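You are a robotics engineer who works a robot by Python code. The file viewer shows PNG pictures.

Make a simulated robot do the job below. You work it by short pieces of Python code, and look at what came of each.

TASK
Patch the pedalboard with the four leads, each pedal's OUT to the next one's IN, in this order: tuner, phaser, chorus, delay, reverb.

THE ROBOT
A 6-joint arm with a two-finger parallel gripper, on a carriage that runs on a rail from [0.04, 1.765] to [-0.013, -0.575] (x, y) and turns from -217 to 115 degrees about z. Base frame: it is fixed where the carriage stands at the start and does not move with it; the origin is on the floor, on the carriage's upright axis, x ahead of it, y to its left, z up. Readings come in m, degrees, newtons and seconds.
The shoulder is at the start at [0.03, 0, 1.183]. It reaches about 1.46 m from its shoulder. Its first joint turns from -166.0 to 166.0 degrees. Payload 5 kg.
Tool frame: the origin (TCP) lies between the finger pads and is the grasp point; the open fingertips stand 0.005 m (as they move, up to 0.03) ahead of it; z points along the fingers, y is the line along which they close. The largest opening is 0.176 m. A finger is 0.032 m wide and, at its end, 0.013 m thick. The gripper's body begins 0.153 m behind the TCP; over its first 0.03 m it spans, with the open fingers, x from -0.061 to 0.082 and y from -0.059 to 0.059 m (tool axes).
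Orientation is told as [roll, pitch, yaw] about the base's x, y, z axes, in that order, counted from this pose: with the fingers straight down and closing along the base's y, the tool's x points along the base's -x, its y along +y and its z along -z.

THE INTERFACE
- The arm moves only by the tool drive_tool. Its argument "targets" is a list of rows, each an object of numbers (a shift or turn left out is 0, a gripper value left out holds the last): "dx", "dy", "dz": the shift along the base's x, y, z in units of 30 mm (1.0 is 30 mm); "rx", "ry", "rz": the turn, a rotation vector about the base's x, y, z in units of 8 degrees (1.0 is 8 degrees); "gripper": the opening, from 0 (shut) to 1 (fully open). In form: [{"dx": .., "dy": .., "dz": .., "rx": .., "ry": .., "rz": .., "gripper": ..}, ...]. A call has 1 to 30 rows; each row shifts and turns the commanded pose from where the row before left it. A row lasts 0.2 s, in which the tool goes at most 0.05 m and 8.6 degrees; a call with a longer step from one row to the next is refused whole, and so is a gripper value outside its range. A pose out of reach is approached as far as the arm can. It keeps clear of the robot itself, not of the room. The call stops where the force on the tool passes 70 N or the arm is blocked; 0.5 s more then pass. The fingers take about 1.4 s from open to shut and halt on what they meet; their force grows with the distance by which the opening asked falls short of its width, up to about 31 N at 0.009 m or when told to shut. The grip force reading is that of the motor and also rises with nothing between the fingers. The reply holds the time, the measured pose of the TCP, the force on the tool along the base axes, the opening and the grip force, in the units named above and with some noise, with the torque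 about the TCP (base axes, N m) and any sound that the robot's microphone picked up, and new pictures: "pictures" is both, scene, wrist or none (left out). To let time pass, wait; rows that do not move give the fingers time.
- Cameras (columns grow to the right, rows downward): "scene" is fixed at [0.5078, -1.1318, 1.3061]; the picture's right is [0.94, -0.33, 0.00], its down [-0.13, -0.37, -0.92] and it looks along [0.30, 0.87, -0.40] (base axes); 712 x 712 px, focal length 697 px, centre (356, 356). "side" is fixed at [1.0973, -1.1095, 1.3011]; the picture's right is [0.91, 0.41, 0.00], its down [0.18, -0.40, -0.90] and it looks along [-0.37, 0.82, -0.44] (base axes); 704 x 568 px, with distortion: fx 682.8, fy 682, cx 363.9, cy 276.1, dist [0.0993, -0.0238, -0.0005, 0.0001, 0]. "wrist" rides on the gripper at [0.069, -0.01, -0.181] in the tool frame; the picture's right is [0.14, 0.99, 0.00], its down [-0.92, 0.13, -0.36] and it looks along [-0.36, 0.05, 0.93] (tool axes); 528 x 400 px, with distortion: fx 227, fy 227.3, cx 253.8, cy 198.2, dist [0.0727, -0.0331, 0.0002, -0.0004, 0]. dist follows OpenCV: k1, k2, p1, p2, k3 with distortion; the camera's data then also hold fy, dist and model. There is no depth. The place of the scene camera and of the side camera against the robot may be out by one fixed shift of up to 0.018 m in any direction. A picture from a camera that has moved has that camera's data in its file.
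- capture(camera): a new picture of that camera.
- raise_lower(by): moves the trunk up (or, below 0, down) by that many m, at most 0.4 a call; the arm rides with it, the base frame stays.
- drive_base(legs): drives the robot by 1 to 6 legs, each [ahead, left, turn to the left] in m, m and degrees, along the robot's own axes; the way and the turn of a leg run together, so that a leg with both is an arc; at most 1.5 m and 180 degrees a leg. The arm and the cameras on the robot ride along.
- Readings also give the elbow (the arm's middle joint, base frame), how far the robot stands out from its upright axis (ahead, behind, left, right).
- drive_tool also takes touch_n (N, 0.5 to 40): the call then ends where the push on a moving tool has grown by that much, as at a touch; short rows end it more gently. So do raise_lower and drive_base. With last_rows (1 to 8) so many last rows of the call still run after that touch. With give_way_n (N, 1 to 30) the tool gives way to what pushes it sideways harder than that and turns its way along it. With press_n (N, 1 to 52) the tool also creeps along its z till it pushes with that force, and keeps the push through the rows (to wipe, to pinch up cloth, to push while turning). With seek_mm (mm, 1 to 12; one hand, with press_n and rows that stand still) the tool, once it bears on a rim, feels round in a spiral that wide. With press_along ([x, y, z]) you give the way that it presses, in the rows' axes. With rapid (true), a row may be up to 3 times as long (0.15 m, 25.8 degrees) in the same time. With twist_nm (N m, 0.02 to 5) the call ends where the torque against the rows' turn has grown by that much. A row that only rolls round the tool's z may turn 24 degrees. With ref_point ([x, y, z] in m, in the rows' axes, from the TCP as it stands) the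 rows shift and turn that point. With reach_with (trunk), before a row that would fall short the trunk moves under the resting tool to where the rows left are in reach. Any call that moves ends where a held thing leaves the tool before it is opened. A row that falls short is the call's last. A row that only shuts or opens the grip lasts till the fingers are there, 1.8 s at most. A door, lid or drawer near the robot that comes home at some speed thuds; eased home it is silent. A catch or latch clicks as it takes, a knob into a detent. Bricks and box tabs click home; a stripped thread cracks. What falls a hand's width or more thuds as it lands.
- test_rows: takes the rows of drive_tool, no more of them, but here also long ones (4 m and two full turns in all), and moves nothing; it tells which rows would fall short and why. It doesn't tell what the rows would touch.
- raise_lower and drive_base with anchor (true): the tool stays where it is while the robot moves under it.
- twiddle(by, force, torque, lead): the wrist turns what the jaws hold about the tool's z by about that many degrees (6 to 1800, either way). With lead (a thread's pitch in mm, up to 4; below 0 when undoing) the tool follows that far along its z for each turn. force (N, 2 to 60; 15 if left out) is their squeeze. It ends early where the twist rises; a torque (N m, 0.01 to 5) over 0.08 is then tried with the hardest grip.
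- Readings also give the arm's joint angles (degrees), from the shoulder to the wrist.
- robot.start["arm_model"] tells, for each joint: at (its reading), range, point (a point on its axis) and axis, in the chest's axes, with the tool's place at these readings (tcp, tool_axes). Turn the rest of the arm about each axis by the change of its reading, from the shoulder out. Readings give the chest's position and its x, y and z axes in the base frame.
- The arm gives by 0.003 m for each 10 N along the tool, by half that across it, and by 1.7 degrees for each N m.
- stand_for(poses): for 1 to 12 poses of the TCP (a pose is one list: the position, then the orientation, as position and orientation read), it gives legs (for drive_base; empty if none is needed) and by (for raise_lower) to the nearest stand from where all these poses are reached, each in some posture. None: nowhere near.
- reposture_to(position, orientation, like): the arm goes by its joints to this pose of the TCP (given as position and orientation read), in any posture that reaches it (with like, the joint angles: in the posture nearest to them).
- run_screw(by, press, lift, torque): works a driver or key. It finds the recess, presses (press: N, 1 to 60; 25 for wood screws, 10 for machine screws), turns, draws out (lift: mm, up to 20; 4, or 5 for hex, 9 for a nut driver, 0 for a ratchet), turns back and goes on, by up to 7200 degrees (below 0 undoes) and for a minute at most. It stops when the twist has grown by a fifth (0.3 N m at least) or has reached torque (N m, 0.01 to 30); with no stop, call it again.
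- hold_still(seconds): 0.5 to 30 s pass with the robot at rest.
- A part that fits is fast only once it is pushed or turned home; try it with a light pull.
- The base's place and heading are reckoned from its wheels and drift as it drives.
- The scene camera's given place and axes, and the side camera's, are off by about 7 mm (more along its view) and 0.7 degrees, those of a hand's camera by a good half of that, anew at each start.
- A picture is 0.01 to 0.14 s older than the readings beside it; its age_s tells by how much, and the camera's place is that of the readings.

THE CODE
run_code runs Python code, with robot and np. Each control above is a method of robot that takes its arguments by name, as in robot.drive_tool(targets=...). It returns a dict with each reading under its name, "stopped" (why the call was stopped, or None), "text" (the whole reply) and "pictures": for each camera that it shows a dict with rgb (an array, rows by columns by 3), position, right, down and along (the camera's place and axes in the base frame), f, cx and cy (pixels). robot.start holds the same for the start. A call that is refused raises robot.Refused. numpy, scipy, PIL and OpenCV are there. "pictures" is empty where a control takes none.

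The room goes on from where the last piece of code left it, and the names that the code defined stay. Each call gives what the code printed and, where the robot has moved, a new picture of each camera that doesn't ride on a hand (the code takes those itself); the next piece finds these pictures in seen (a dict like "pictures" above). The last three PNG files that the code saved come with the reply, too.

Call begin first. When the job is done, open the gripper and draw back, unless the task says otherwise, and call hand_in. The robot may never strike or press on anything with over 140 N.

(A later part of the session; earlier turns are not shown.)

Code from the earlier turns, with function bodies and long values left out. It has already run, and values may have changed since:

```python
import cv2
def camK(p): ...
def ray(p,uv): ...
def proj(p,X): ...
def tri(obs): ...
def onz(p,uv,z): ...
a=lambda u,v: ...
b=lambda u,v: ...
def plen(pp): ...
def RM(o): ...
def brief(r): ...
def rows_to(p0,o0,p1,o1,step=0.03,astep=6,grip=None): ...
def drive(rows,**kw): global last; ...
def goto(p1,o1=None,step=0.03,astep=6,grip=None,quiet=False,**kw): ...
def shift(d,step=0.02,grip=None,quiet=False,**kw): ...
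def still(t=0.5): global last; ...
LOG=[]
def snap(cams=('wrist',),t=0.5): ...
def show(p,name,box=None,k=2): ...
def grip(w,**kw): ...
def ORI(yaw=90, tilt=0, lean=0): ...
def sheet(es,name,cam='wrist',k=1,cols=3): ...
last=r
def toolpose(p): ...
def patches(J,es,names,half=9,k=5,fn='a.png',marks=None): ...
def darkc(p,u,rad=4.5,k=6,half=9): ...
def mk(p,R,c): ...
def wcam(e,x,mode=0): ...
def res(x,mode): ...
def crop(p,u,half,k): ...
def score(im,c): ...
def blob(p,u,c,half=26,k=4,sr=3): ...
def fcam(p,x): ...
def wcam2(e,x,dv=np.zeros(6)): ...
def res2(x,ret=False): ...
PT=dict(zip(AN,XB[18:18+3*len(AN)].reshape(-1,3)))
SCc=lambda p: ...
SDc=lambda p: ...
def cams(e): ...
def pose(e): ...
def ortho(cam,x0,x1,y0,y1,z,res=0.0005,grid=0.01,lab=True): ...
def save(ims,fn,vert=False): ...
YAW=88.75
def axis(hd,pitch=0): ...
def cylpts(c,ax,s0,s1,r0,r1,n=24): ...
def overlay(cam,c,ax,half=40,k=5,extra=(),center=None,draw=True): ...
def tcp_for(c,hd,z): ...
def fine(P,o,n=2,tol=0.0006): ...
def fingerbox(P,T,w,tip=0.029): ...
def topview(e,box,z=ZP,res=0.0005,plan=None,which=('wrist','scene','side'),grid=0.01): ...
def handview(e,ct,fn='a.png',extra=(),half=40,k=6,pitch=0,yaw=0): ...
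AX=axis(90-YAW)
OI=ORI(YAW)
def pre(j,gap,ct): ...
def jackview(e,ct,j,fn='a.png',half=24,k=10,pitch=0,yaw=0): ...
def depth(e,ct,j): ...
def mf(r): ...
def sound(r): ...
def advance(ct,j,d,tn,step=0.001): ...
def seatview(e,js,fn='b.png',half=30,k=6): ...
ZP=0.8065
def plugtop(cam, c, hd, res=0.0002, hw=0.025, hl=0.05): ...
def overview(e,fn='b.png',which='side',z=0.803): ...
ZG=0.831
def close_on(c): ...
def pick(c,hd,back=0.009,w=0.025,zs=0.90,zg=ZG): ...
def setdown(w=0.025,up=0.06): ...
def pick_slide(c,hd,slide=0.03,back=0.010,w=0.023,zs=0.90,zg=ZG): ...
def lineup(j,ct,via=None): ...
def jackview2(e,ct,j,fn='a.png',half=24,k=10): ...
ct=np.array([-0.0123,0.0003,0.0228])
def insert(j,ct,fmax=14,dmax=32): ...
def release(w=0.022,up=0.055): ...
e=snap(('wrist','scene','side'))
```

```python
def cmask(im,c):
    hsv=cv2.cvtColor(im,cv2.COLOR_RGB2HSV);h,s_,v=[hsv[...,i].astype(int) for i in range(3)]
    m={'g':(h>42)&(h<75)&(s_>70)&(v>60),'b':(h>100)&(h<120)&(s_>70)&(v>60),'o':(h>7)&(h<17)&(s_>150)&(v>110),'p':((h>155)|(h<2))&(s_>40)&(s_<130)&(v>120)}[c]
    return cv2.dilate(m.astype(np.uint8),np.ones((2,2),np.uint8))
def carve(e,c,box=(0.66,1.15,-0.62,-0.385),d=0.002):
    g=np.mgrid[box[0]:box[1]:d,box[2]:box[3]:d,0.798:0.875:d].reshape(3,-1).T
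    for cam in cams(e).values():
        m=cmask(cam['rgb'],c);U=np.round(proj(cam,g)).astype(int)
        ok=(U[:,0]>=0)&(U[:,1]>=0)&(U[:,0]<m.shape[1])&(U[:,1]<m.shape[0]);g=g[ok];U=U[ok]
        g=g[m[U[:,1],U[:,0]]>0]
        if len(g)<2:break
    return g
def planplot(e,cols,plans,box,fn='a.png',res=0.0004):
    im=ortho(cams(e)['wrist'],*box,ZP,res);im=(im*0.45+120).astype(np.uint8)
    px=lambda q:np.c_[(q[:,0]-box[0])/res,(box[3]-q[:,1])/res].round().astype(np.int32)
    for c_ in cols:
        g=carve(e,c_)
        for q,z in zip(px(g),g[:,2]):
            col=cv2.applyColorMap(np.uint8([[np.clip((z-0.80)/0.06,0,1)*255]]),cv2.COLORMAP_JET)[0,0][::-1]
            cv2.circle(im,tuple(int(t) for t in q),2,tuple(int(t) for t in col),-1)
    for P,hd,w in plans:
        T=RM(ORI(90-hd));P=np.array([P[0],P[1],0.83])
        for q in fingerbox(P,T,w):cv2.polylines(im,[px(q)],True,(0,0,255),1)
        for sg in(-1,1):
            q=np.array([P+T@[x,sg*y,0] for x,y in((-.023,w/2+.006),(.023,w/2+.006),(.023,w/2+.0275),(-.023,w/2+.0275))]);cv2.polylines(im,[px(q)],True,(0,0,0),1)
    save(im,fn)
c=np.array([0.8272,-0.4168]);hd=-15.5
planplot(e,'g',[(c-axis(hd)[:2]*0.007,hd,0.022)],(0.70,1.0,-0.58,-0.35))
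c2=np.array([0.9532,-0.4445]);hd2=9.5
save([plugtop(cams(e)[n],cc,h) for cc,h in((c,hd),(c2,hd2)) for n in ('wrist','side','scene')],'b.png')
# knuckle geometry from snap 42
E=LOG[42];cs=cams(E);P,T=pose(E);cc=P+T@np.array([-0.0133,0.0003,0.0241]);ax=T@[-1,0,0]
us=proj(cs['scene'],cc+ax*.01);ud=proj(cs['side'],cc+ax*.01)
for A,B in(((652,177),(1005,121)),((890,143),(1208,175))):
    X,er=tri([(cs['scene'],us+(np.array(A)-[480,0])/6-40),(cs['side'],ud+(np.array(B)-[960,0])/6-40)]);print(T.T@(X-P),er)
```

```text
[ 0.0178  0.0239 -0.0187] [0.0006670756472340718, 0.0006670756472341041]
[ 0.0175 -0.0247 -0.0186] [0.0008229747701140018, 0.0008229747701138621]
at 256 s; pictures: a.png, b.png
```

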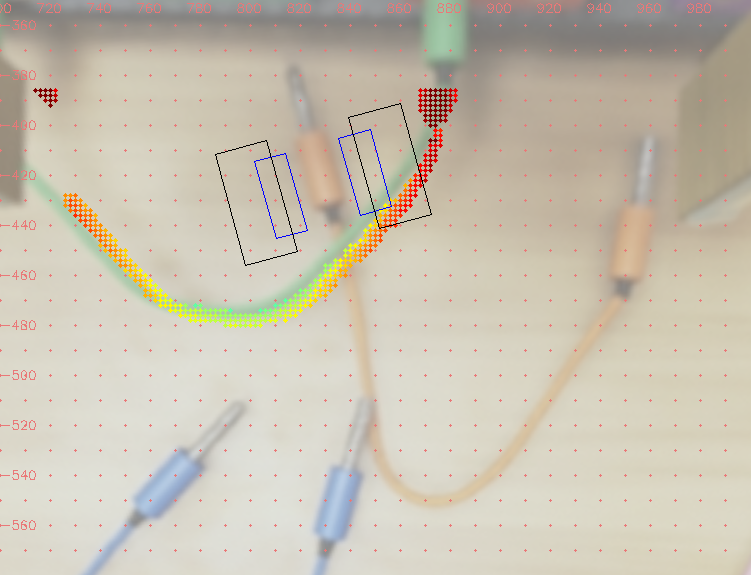

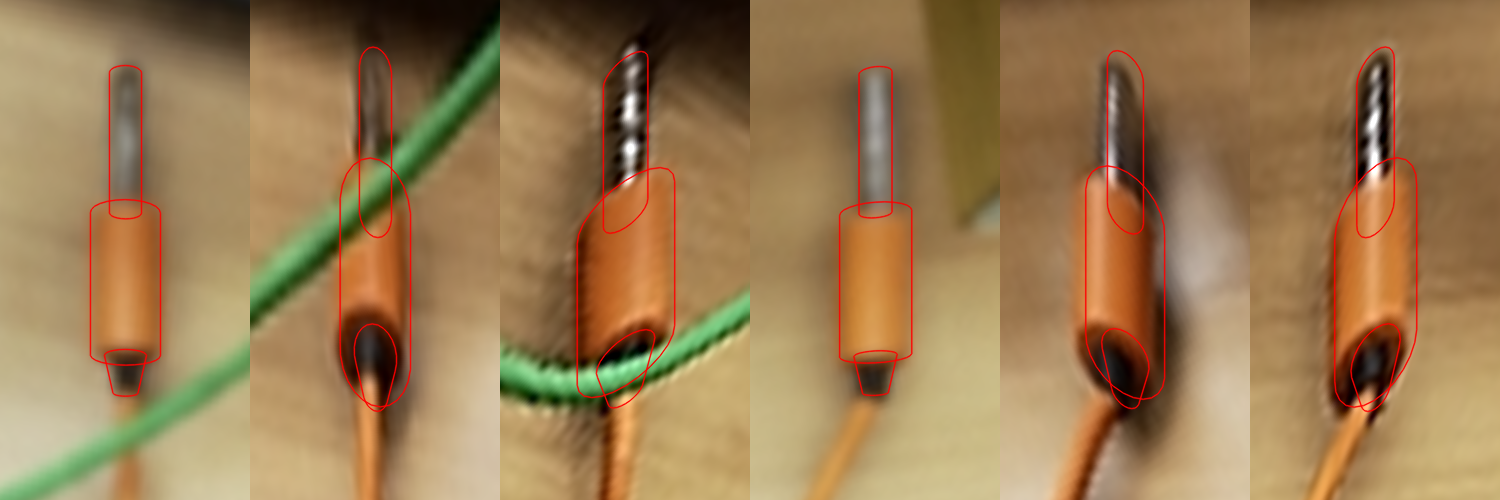

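```python
def pick_off(c,hd,offs,zmid=0.852,back=0.007,w=0.023,zs=0.90,zg=ZG):
    o=ORI(90-hd);P=np.array([c[0],c[1],0.])-axis(hd)*back;Q=P+[offs[0],offs[1],0]
    goto([Q[0],Q[1],max(zs,last['position'][2])],o,grip=w/0.176,quiet=True)
    goto([Q[0],Q[1],zs],o,quiet=True);fine(np.array([Q[0],Q[1],zs]),o,n=1)
    r=goto([Q[0],Q[1],zmid],o,step=0.005,touch_n=3,quiet=True)
    if r['stopped']: brief(r);return None
    r=goto([P[0],P[1],zmid],o,step=0.003,touch_n=3,quiet=True)
    if r['stopped']: brief(r);return None
    fine(np.array([P[0],P[1],zmid]),o,n=1)
    r=shift([0,0,zg-zmid],step=0.004,touch_n=3,quiet=True)
    if r['stopped']:
        brief(r)
        if r['position'][2]>0.8325:return None
        shift([0,0,0.0015],quiet=True)
    else: fine(np.array([P[0],P[1],zg]),o,n=1)
    return close_on(c)
ct=pick_off(c,hd,(-0.012,0.008))
if ct is not None: handview(LOG[-1],ct)
```

```text
pos [ 0.8285 -0.424   0.8301] ori [0.0, -0.1, 105.4] F [0.5, 0.1, 0.3] T [0.02, 0.03, -0.01] w 0.0139 gf 30.6 stop None
snap 46 [ 0.8285 -0.424   0.8301] [  0.   -0.1 105.4] 0.0139 [-0.9, -0.3, 0.1]
ct [-0.0073 -0.0004  0.0239]
at 269 s; pictures: scene, side, a.png
```

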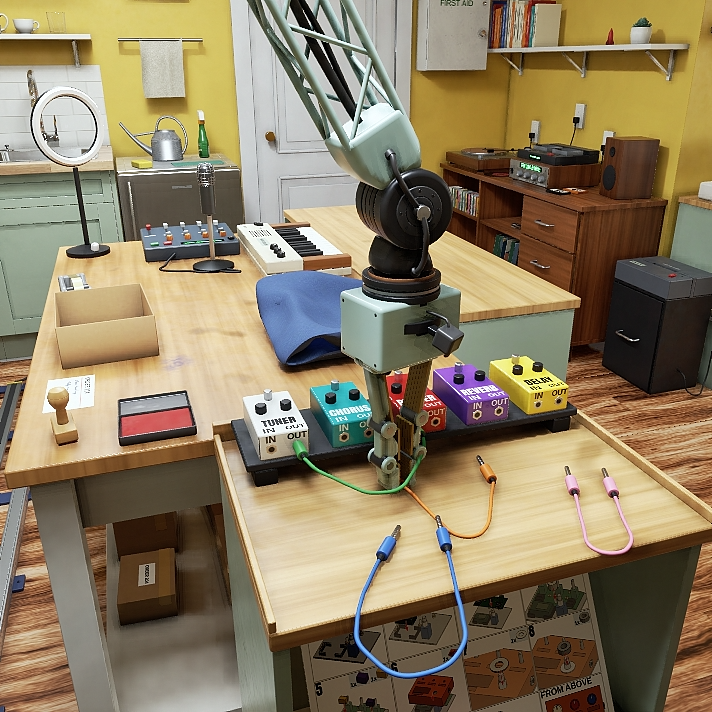

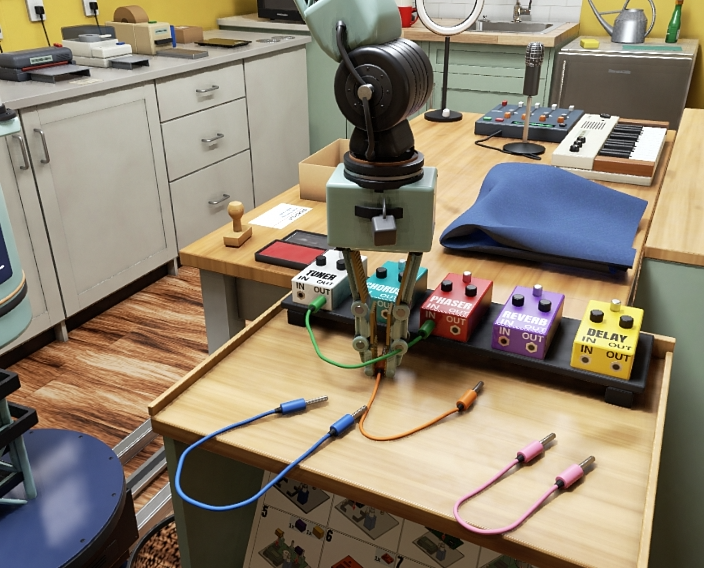

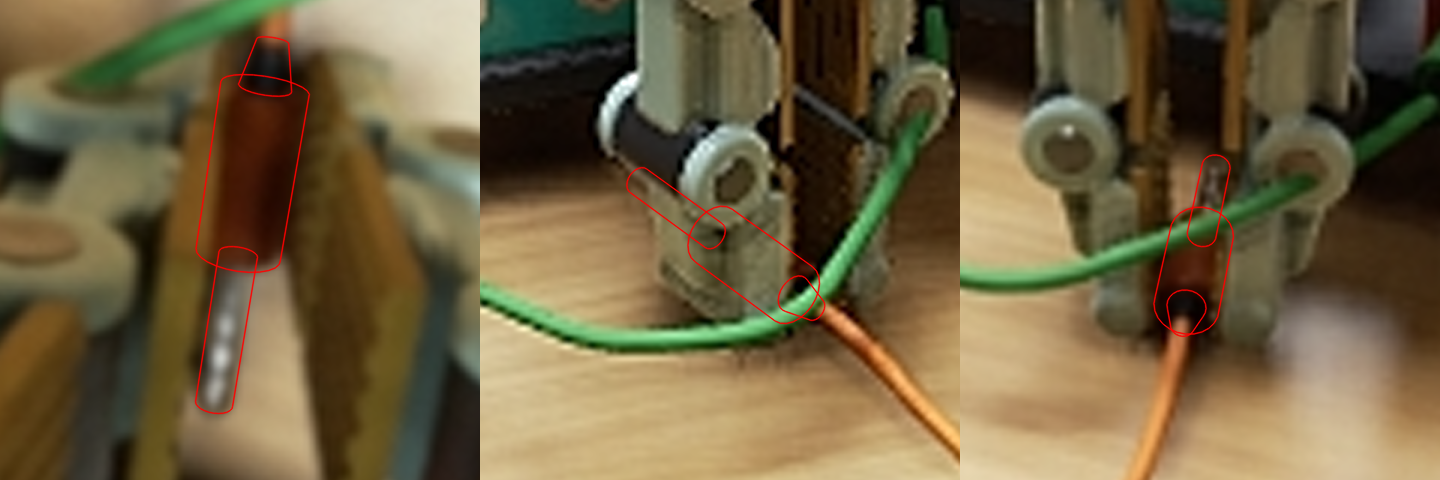

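```python
ct=np.array([-0.0073,0.0003,0.0232])
shift([0,0,0.003],quiet=True)
goto([0.795,-0.432,0.835],OI,step=0.005,astep=3)
goto([0.785,-0.432,0.874],OI,step=0.006)
lineup('cIN',ct)
```

```text
pos [ 0.7934 -0.4319  0.8343] ori [-0.2, 0.1, 88.7] F [0.3, 0.6, -0.8] T [0.03, 0.05, 0.01] w 0.0139 gf 30.8 stop None
pos [ 0.7868 -0.4306  0.8757] ori [0.2, 0.0, 88.8] F [0.5, -0.1, 0.7] T [0.02, -0.01, 0.02] w 0.0139 gf 30.8 stop None
pos [ 0.7767 -0.4348  0.8741] ori [0.1, -0.1, 88.8] F [-0.4, -0.2, -0.2] T [-0.03, 0.0, -0.02] w 0.0139 gf 31.1 stop None
snap 47 [ 0.776  -0.4194  0.8749] [ 0.1  0.  88.6] 0.0139 [0.0, -0.1, -0.4]
depth [-0.9 -4.  -0. ]
at 278 s; pictures: scene, side, a.png
```

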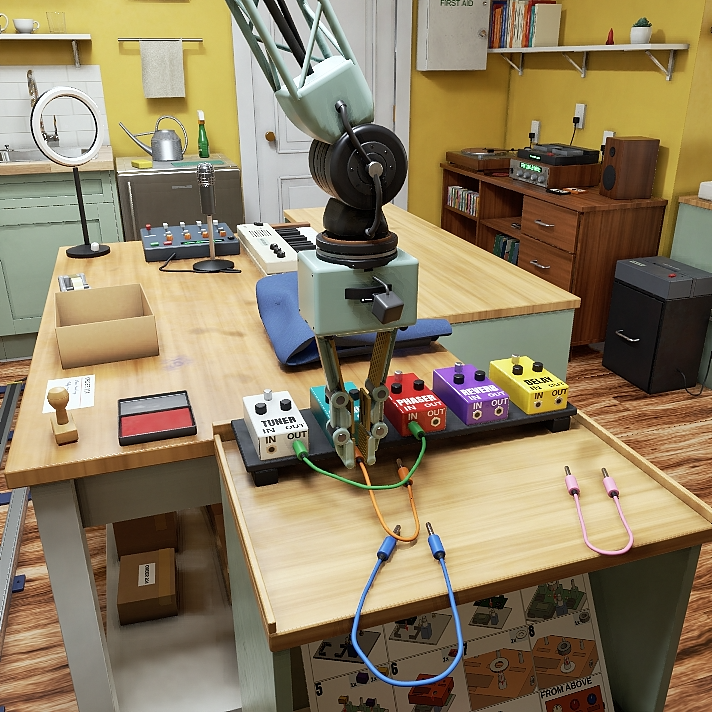

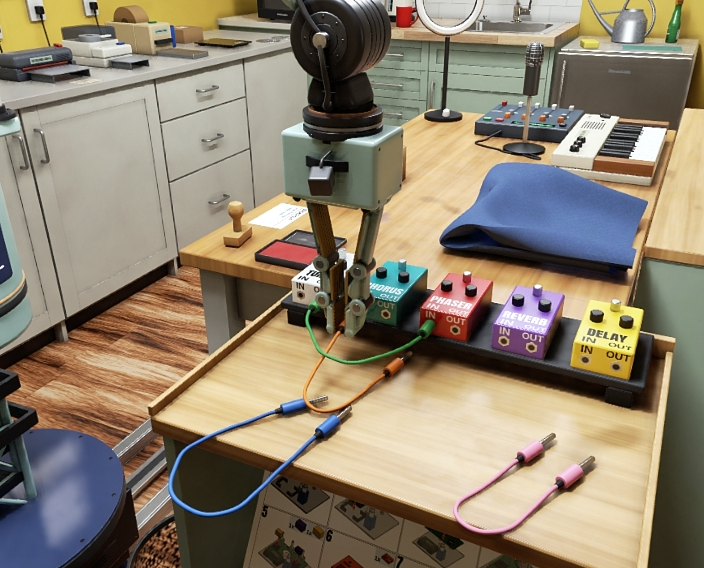

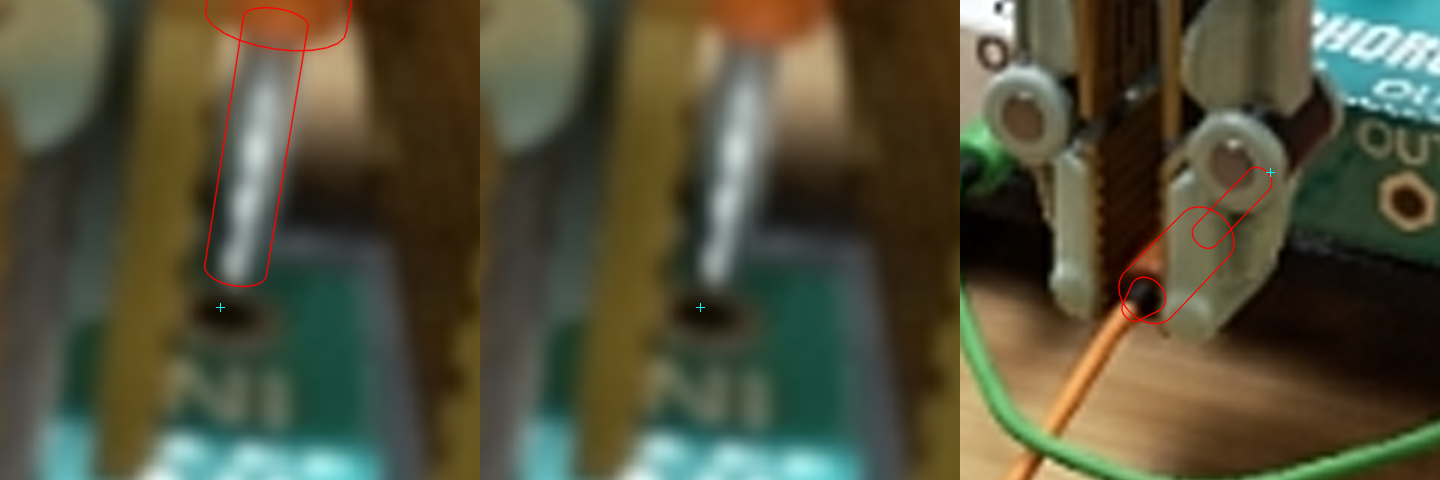

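```python
shift([0.0004,0,0.0003],quiet=True)
print(insert('cIN',ct))
```

```text
depth [-0.9 -1.8  0. ] Fend [-0.3, 0.9, 0.1] F [ 0.11  0.12 -0.25] T [0.0, -0.01, 0.02] w 0.0139  [] []
depth [-0.   2.2 -0.2] Fend [-0.3, 0.0, -0.8] F [ 0.24  0.01 -0.45] T [-0.01, -0.03, 0.01] w 0.0139  [] []
depth [0.  5.8 0.1] Fend [3.0, -1.1, 0.2] F [ 2.61 -0.82 -0.21] T [-0.02, -0.08, -0.1] w 0.0139  [] []
depth [-0.3 11.  -0.7] Fend [1.9, -2.5, -0.4] F [ 2.41 -2.7  -0.25] T [-0.04, -0.03, -0.11] w 0.0139  [] []
depth [-0.4 13.4  0.4] Fend [-0.4, -2.8, 2.0] F [-1.24 -2.06  2.39] T [0.07, 0.04, 0.03] w 0.0139  [] []
depth [-0.1 16.8 -0.3] Fend [-1.4, -4.1, -2.2] F [-1.04 -4.15 -2.24] T [-0.18, 0.04, 0.05] w 0.0139  [] []
depth [-0.8 19.9 -0.7] Fend [0.1, -10.7, 0.2] F [ -0.26 -10.57   0.59] T [-0.18, 0.0, -0.02] w 0.0139  [] []
depth [-0.7 23.8 -0.9] Fend [-0.1, -9.1, 0.0] F [ 0.07 -8.88  0.27] T [-0.18, 0.01, -0.02] w 0.0139  [] []
depth [-0.6 26.3 -0.4] Fend [0.9, -10.0, -2.0] F [ 0.17 -8.94 -1.94] T [-0.25, 0.01, -0.02] w 0.0139  [] []
depth [ 0.3 28.  -0.5] Fend [0.3, -8.5, 0.4] F [-0.39 -9.01  0.76] T [-0.14, 0.04, 0.01] w 0.0139  [] []
depth [-0.3 29.9 -0.4] Fend [0.2, -8.6, 0.9] F [-0.15 -9.06  0.24] T [-0.12, -0.04, 0.01] w 0.0139  ['heard: snap'] []
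depth [-0.4 30.2 -0.4] Fend [-0.1, -10.3, -0.4] F [  0.02 -10.6    0.52] T [-0.21, -0.02, -0.04] w 0.0139  [] []
depth [-0.4 30.7 -0.4] Fend [-0.6, -14.6, 0.2] F [ -0.82 -14.73   0.61] T [-0.24, 0.03, -0.01] w 0.0139  [] []
(True, array([-0.4, 30.7, -0.4]))
at 308 s; pictures: scene, side
```

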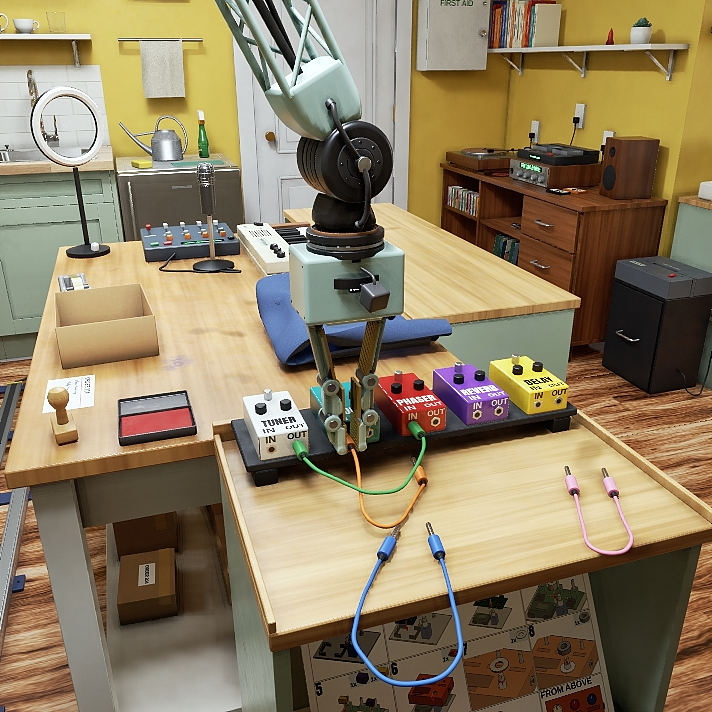

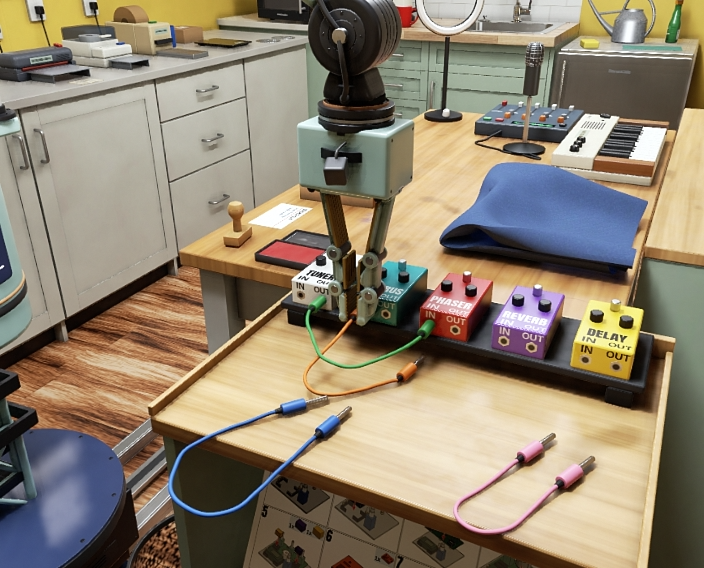

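```python
release()
goto([0.86,-0.45,0.94],ORI(YAW),grip=0.9,quiet=True)
e=snap(('wrist','scene','side'));save(topview(e,(0.70,1.0,-0.60,-0.34),res=0.0006),'b.png')
planplot(e,'go',[],(0.70,1.0,-0.58,-0.35))
```

```text
relaxed [ 0.78 -9.    0.13]
pos [ 0.7772 -0.3853  0.8741] ori [-0.2, 0.4, 88.6] F [-0.6, -0.2, 0.6] T [0.03, 0.04, 0.0] w 0.0223 gf 0.0 stop None
pos [ 0.7781 -0.3827  0.9292] ori [0.1, 0.4, 88.6] F [-0.1, -0.6, 1.6] T [-0.02, -0.04, -0.02] w 0.0223 gf 0.1 stop None
snap 48 [ 0.8599 -0.4503  0.9406] [-0.2 -0.2 88.9] 0.1586 [-0.5, 0.7, -0.1]
at 315 s; pictures: scene, side, b.png, a.png
```

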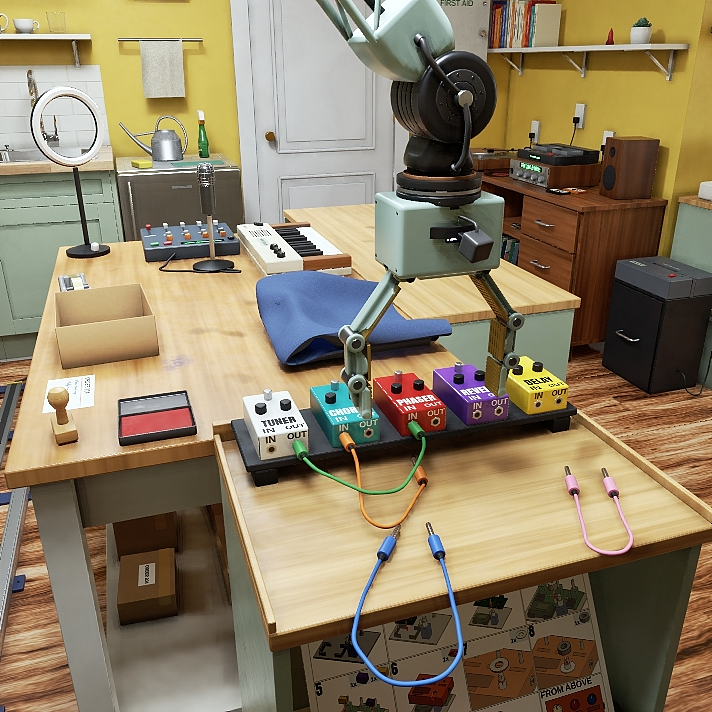

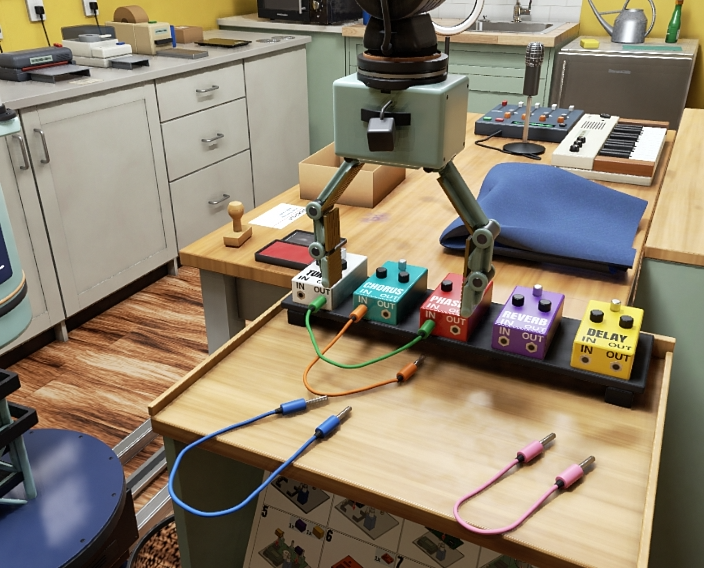

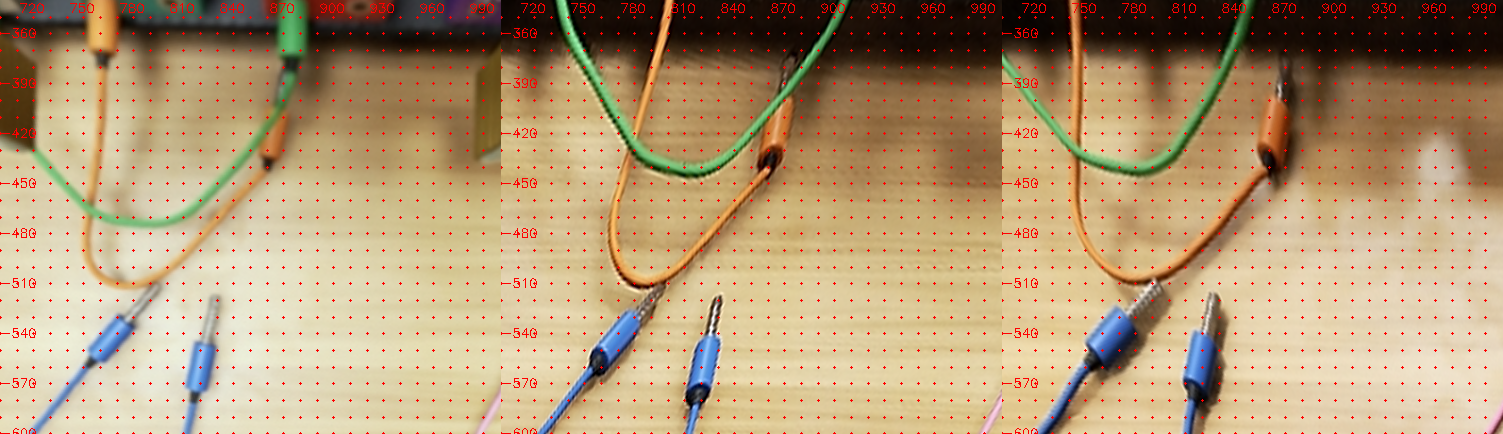

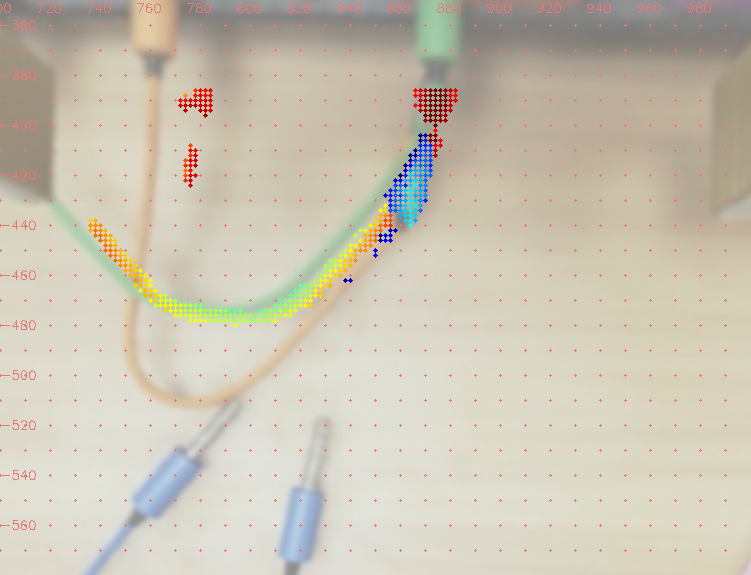

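```python
c=np.array([0.8655,-0.4195]);hd=9
goto([0.94,-0.45,0.92],ORI(90-hd),grip=0.9,quiet=True)
e2=snap(('wrist','scene','side'))
save([plugtop(cams(E)[n],c,hd) for E,n in((e,'wrist'),(e2,'wrist'),(e2,'side'),(e,'side'),(e2,'scene'))],'b.png')
```

```text
snap 49 [ 0.9391 -0.4499  0.9217] [ 0.3  0.1 81.2] 0.1586 [-0.9, 0.0, -0.1]
at 317 s; pictures: scene, side, b.png
```

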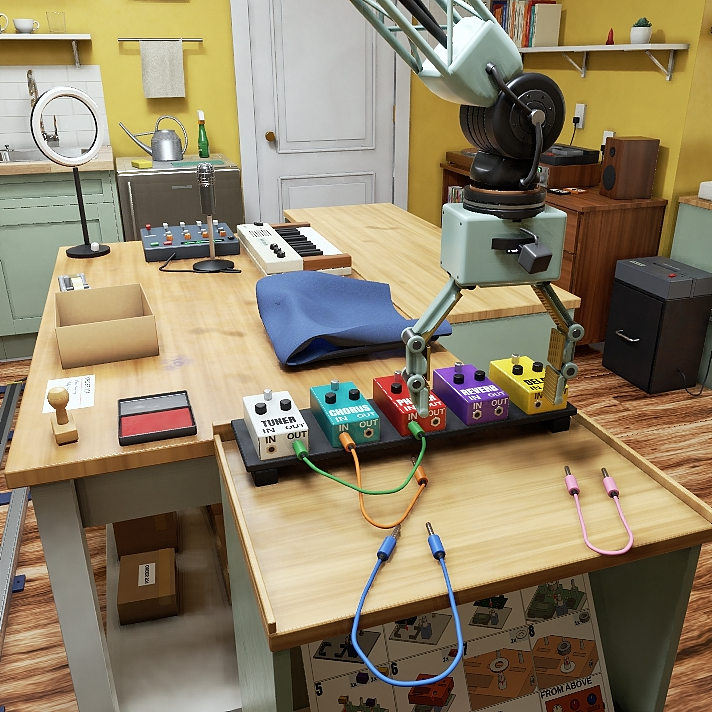

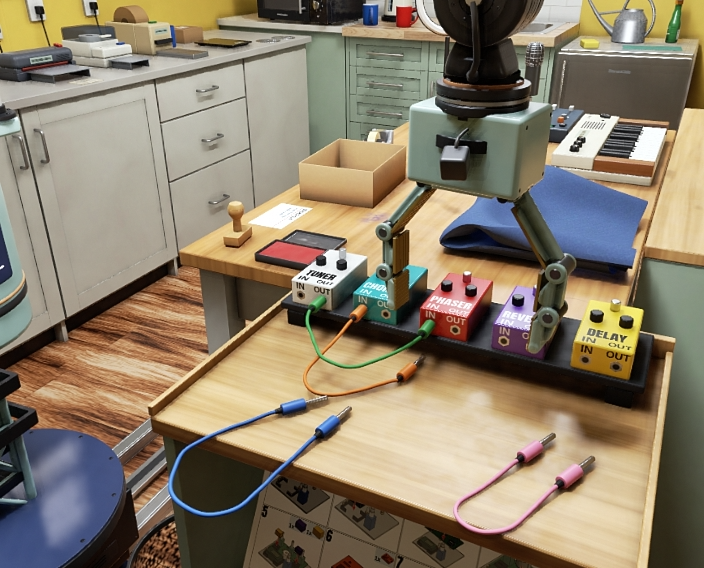

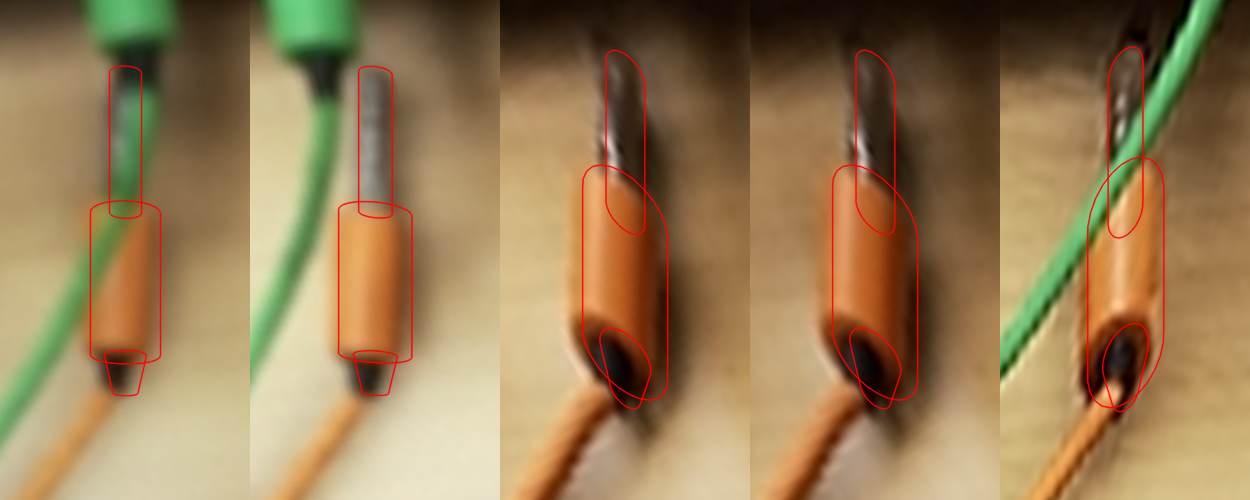

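```python
c=np.array([0.8642,-0.4192]);hd=11;o=ORI(90-hd)
Pp=np.array([c[0],c[1],0.])-axis(hd)*0.015;print(Pp)
goto([0.915,-0.446,0.91],o,grip=0.026/0.176,quiet=True);still(0.6)
r=goto([0.915,-0.446,0.849],o,step=0.006,touch_n=3)
if not r['stopped']:
    r=goto([Pp[0]-0.002,-0.446,0.849],o,step=0.003,touch_n=3)
    if not r['stopped']: r=goto([Pp[0],Pp[1],0.849],o,step=0.002,touch_n=3)
e=snap(('wrist','scene','side'));print(mf(last))
def near(e,X,fn='a.png',half=50,k=5):
    save([crop(v,proj(v,np.array(X)),half,k) for v in cams(e).values()],fn)
near(e,[0.86,-0.42,0.83])
```

```text
[ 0.8613 -0.4339  0.    ]
pos [ 0.9116 -0.4433  0.8457] ori [0.3, -0.2, 78.8] F [0.1, 0.9, -0.3] T [0.01, -0.02, -0.01] w 0.0263 gf 0.2 stop None
pos [ 0.86   -0.4478  0.8509] ori [0.1, 0.3, 79.3] F [1.5, 0.7, -0.3] T [0.02, -0.04, -0.03] w 0.0261 gf 0.1 stop None
pos [ 0.8627 -0.4341  0.8478] ori [0.2, -0.2, 78.9] F [-0.7, -1.5, -1.2] T [0.03, -0.01, 0.03] w 0.0261 gf 0.3 stop None
snap 50 [ 0.8628 -0.4332  0.8477] [ 0.2 -0.3 78.9] 0.0261 [-0.5, -1.6, -1.0]
[-0.75 -1.32 -0.64]
at 328 s; pictures: scene, side, a.png
```

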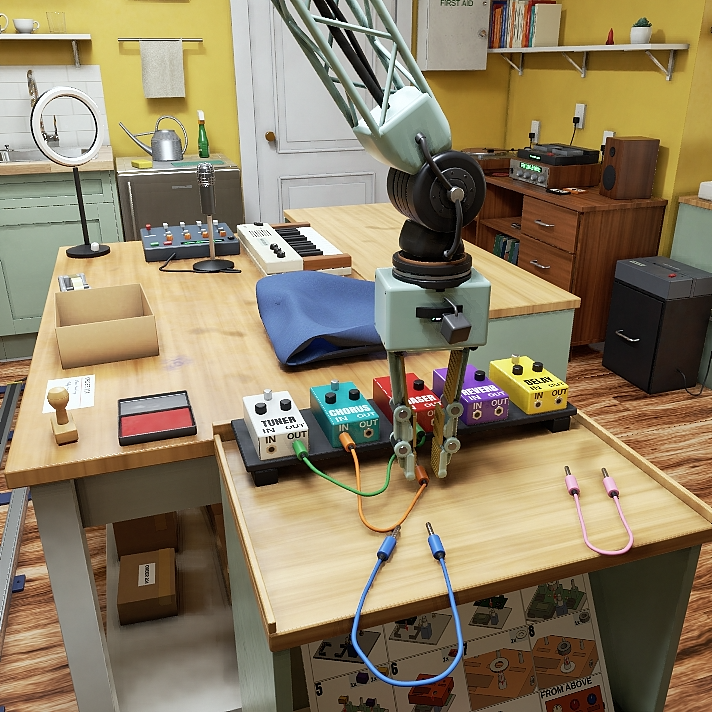

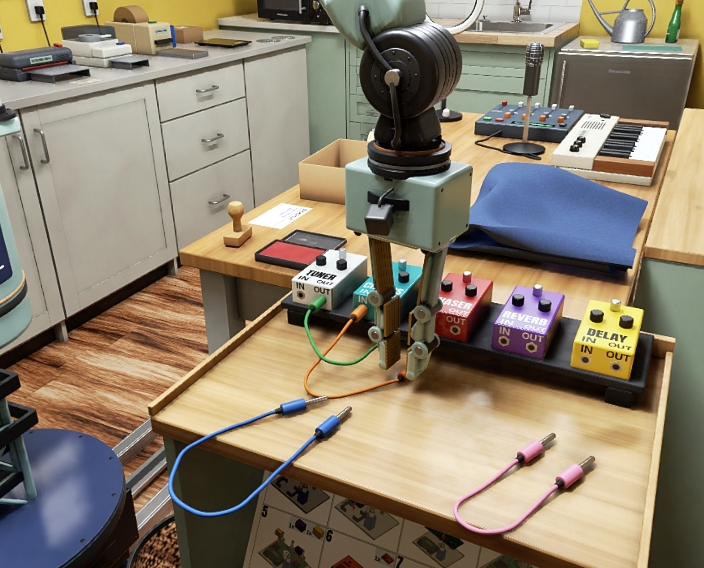

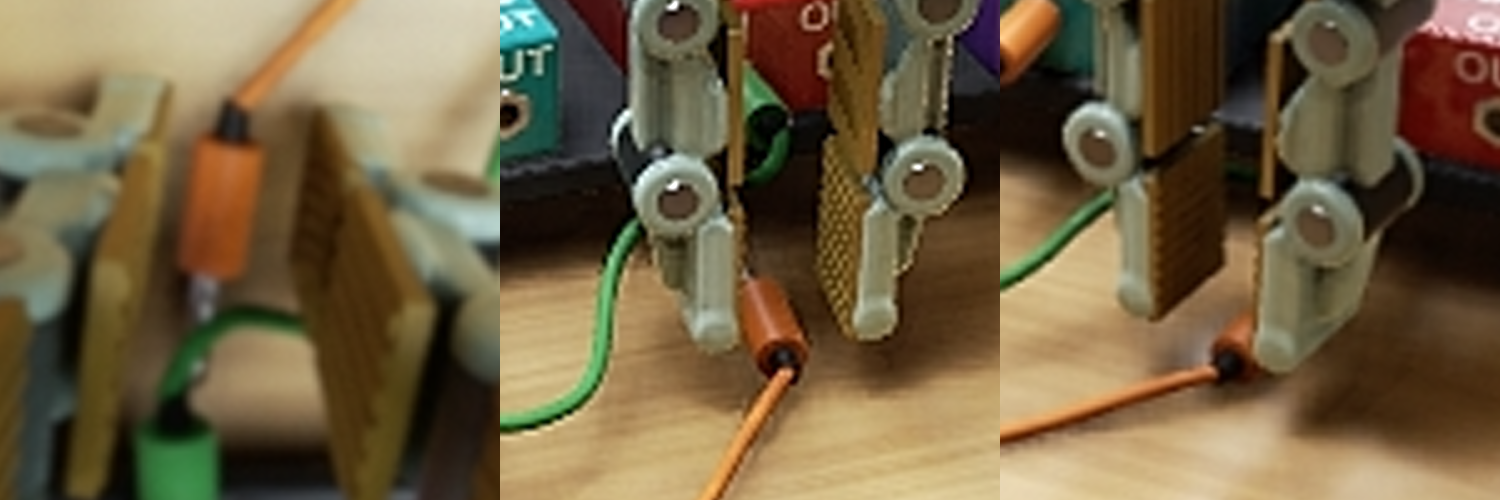

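```python
r=shift([-0.0012,-0.002,-0.0168],step=0.003,touch_n=4)
if (not r['stopped']) or r['position'][2]<0.8325:
    if r['stopped']: shift([0,0,0.0015])
    ct=close_on(c);handview(LOG[-1],ct)
```

```text
pos [ 0.8606 -0.4351  0.8309] ori [0.2, -0.3, 78.9] F [1.0, -0.7, 0.2] T [0.02, 0.04, -0.02] w 0.0261 gf 0.1 stop None
pos [ 0.8603 -0.4353  0.8308] ori [0.2, -0.3, 78.9] F [-0.8, 0.0, 0.0] T [0.02, -0.02, 0.02] w 0.0139 gf 30.7 stop None
snap 51 [ 0.8605 -0.4353  0.8308] [ 0.2 -0.3 78.9] 0.0139 [-1.3, -0.6, 0.7]
ct [-0.0165 -0.0003  0.0251]
at 331 s; pictures: scene, side, a.png
```

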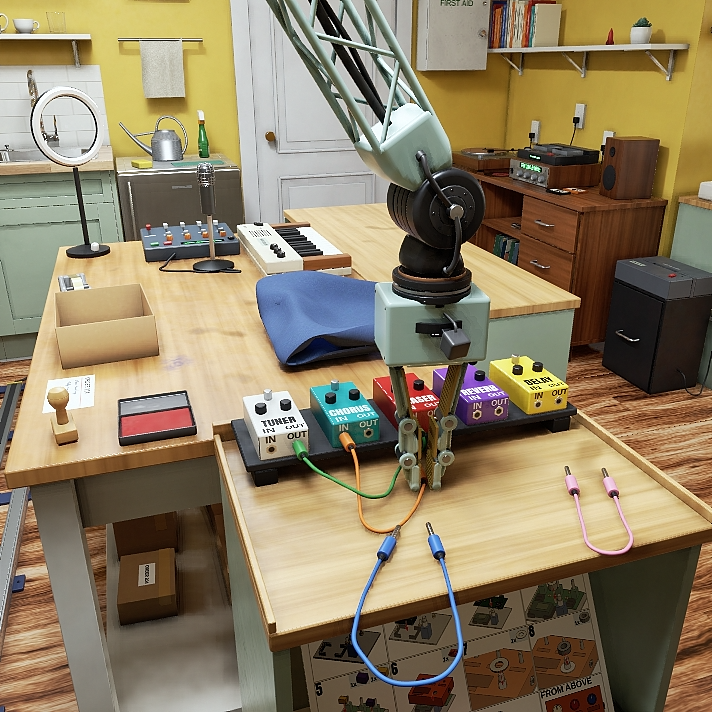

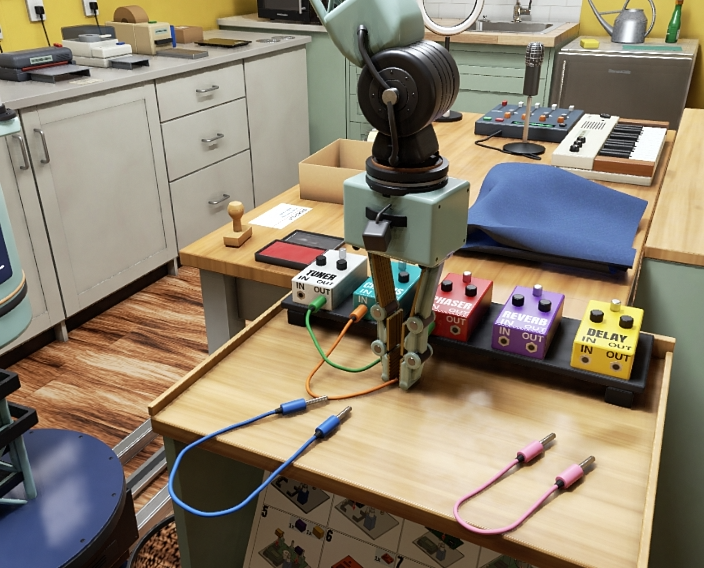

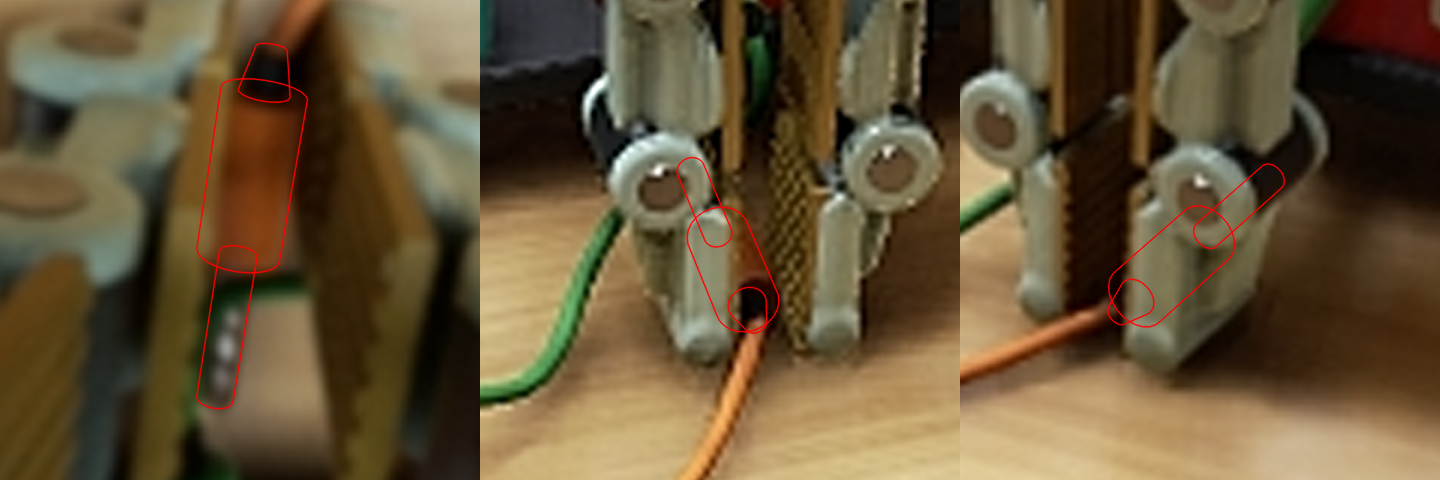

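```python
ct=np.array([-0.018,0.0003,0.0242])
shift([0,0,0.003],quiet=True)
r=goto([0.918,-0.448,0.835],OI,step=0.004,astep=3,touch_n=4)
r=goto([0.915,-0.448,0.876],OI,step=0.006,touch_n=4)
e=snap(('wrist','scene','side'));handview(e,ct,'b.png')
lineup('pOUT',ct)
```

```text
pos [ 0.9191 -0.4467  0.8342] ori [-0.2, 0.3, 88.9] F [-0.8, -0.3, 0.6] T [0.0, -0.06, 0.02] w 0.0136 gf 30.2 stop None
pos [ 0.9143 -0.4496  0.8745] ori [0.1, 0.2, 89.0] F [0.4, 0.2, -0.4] T [0.01, 0.0, 0.01] w 0.0136 gf 30.0 stop None
snap 52 [ 0.9144 -0.4498  0.8745] [ 0.1  0.1 89. ] 0.0136 [-0.1, -0.2, -0.7]
pos [ 0.909  -0.4457  0.8775] ori [0.1, 0.2, 88.5] F [0.8, -0.4, -0.5] T [0.0, 0.08, 0.02] w 0.0136 gf 30.2 stop None
snap 53 [ 0.9088 -0.4342  0.8762] [-0.3  0.3 89.1] 0.0136 [-0.8, 0.1, -0.7]
depth [ 0.5 -6.3  0.5]
at 343 s; pictures: scene, side, b.png, a.png
```

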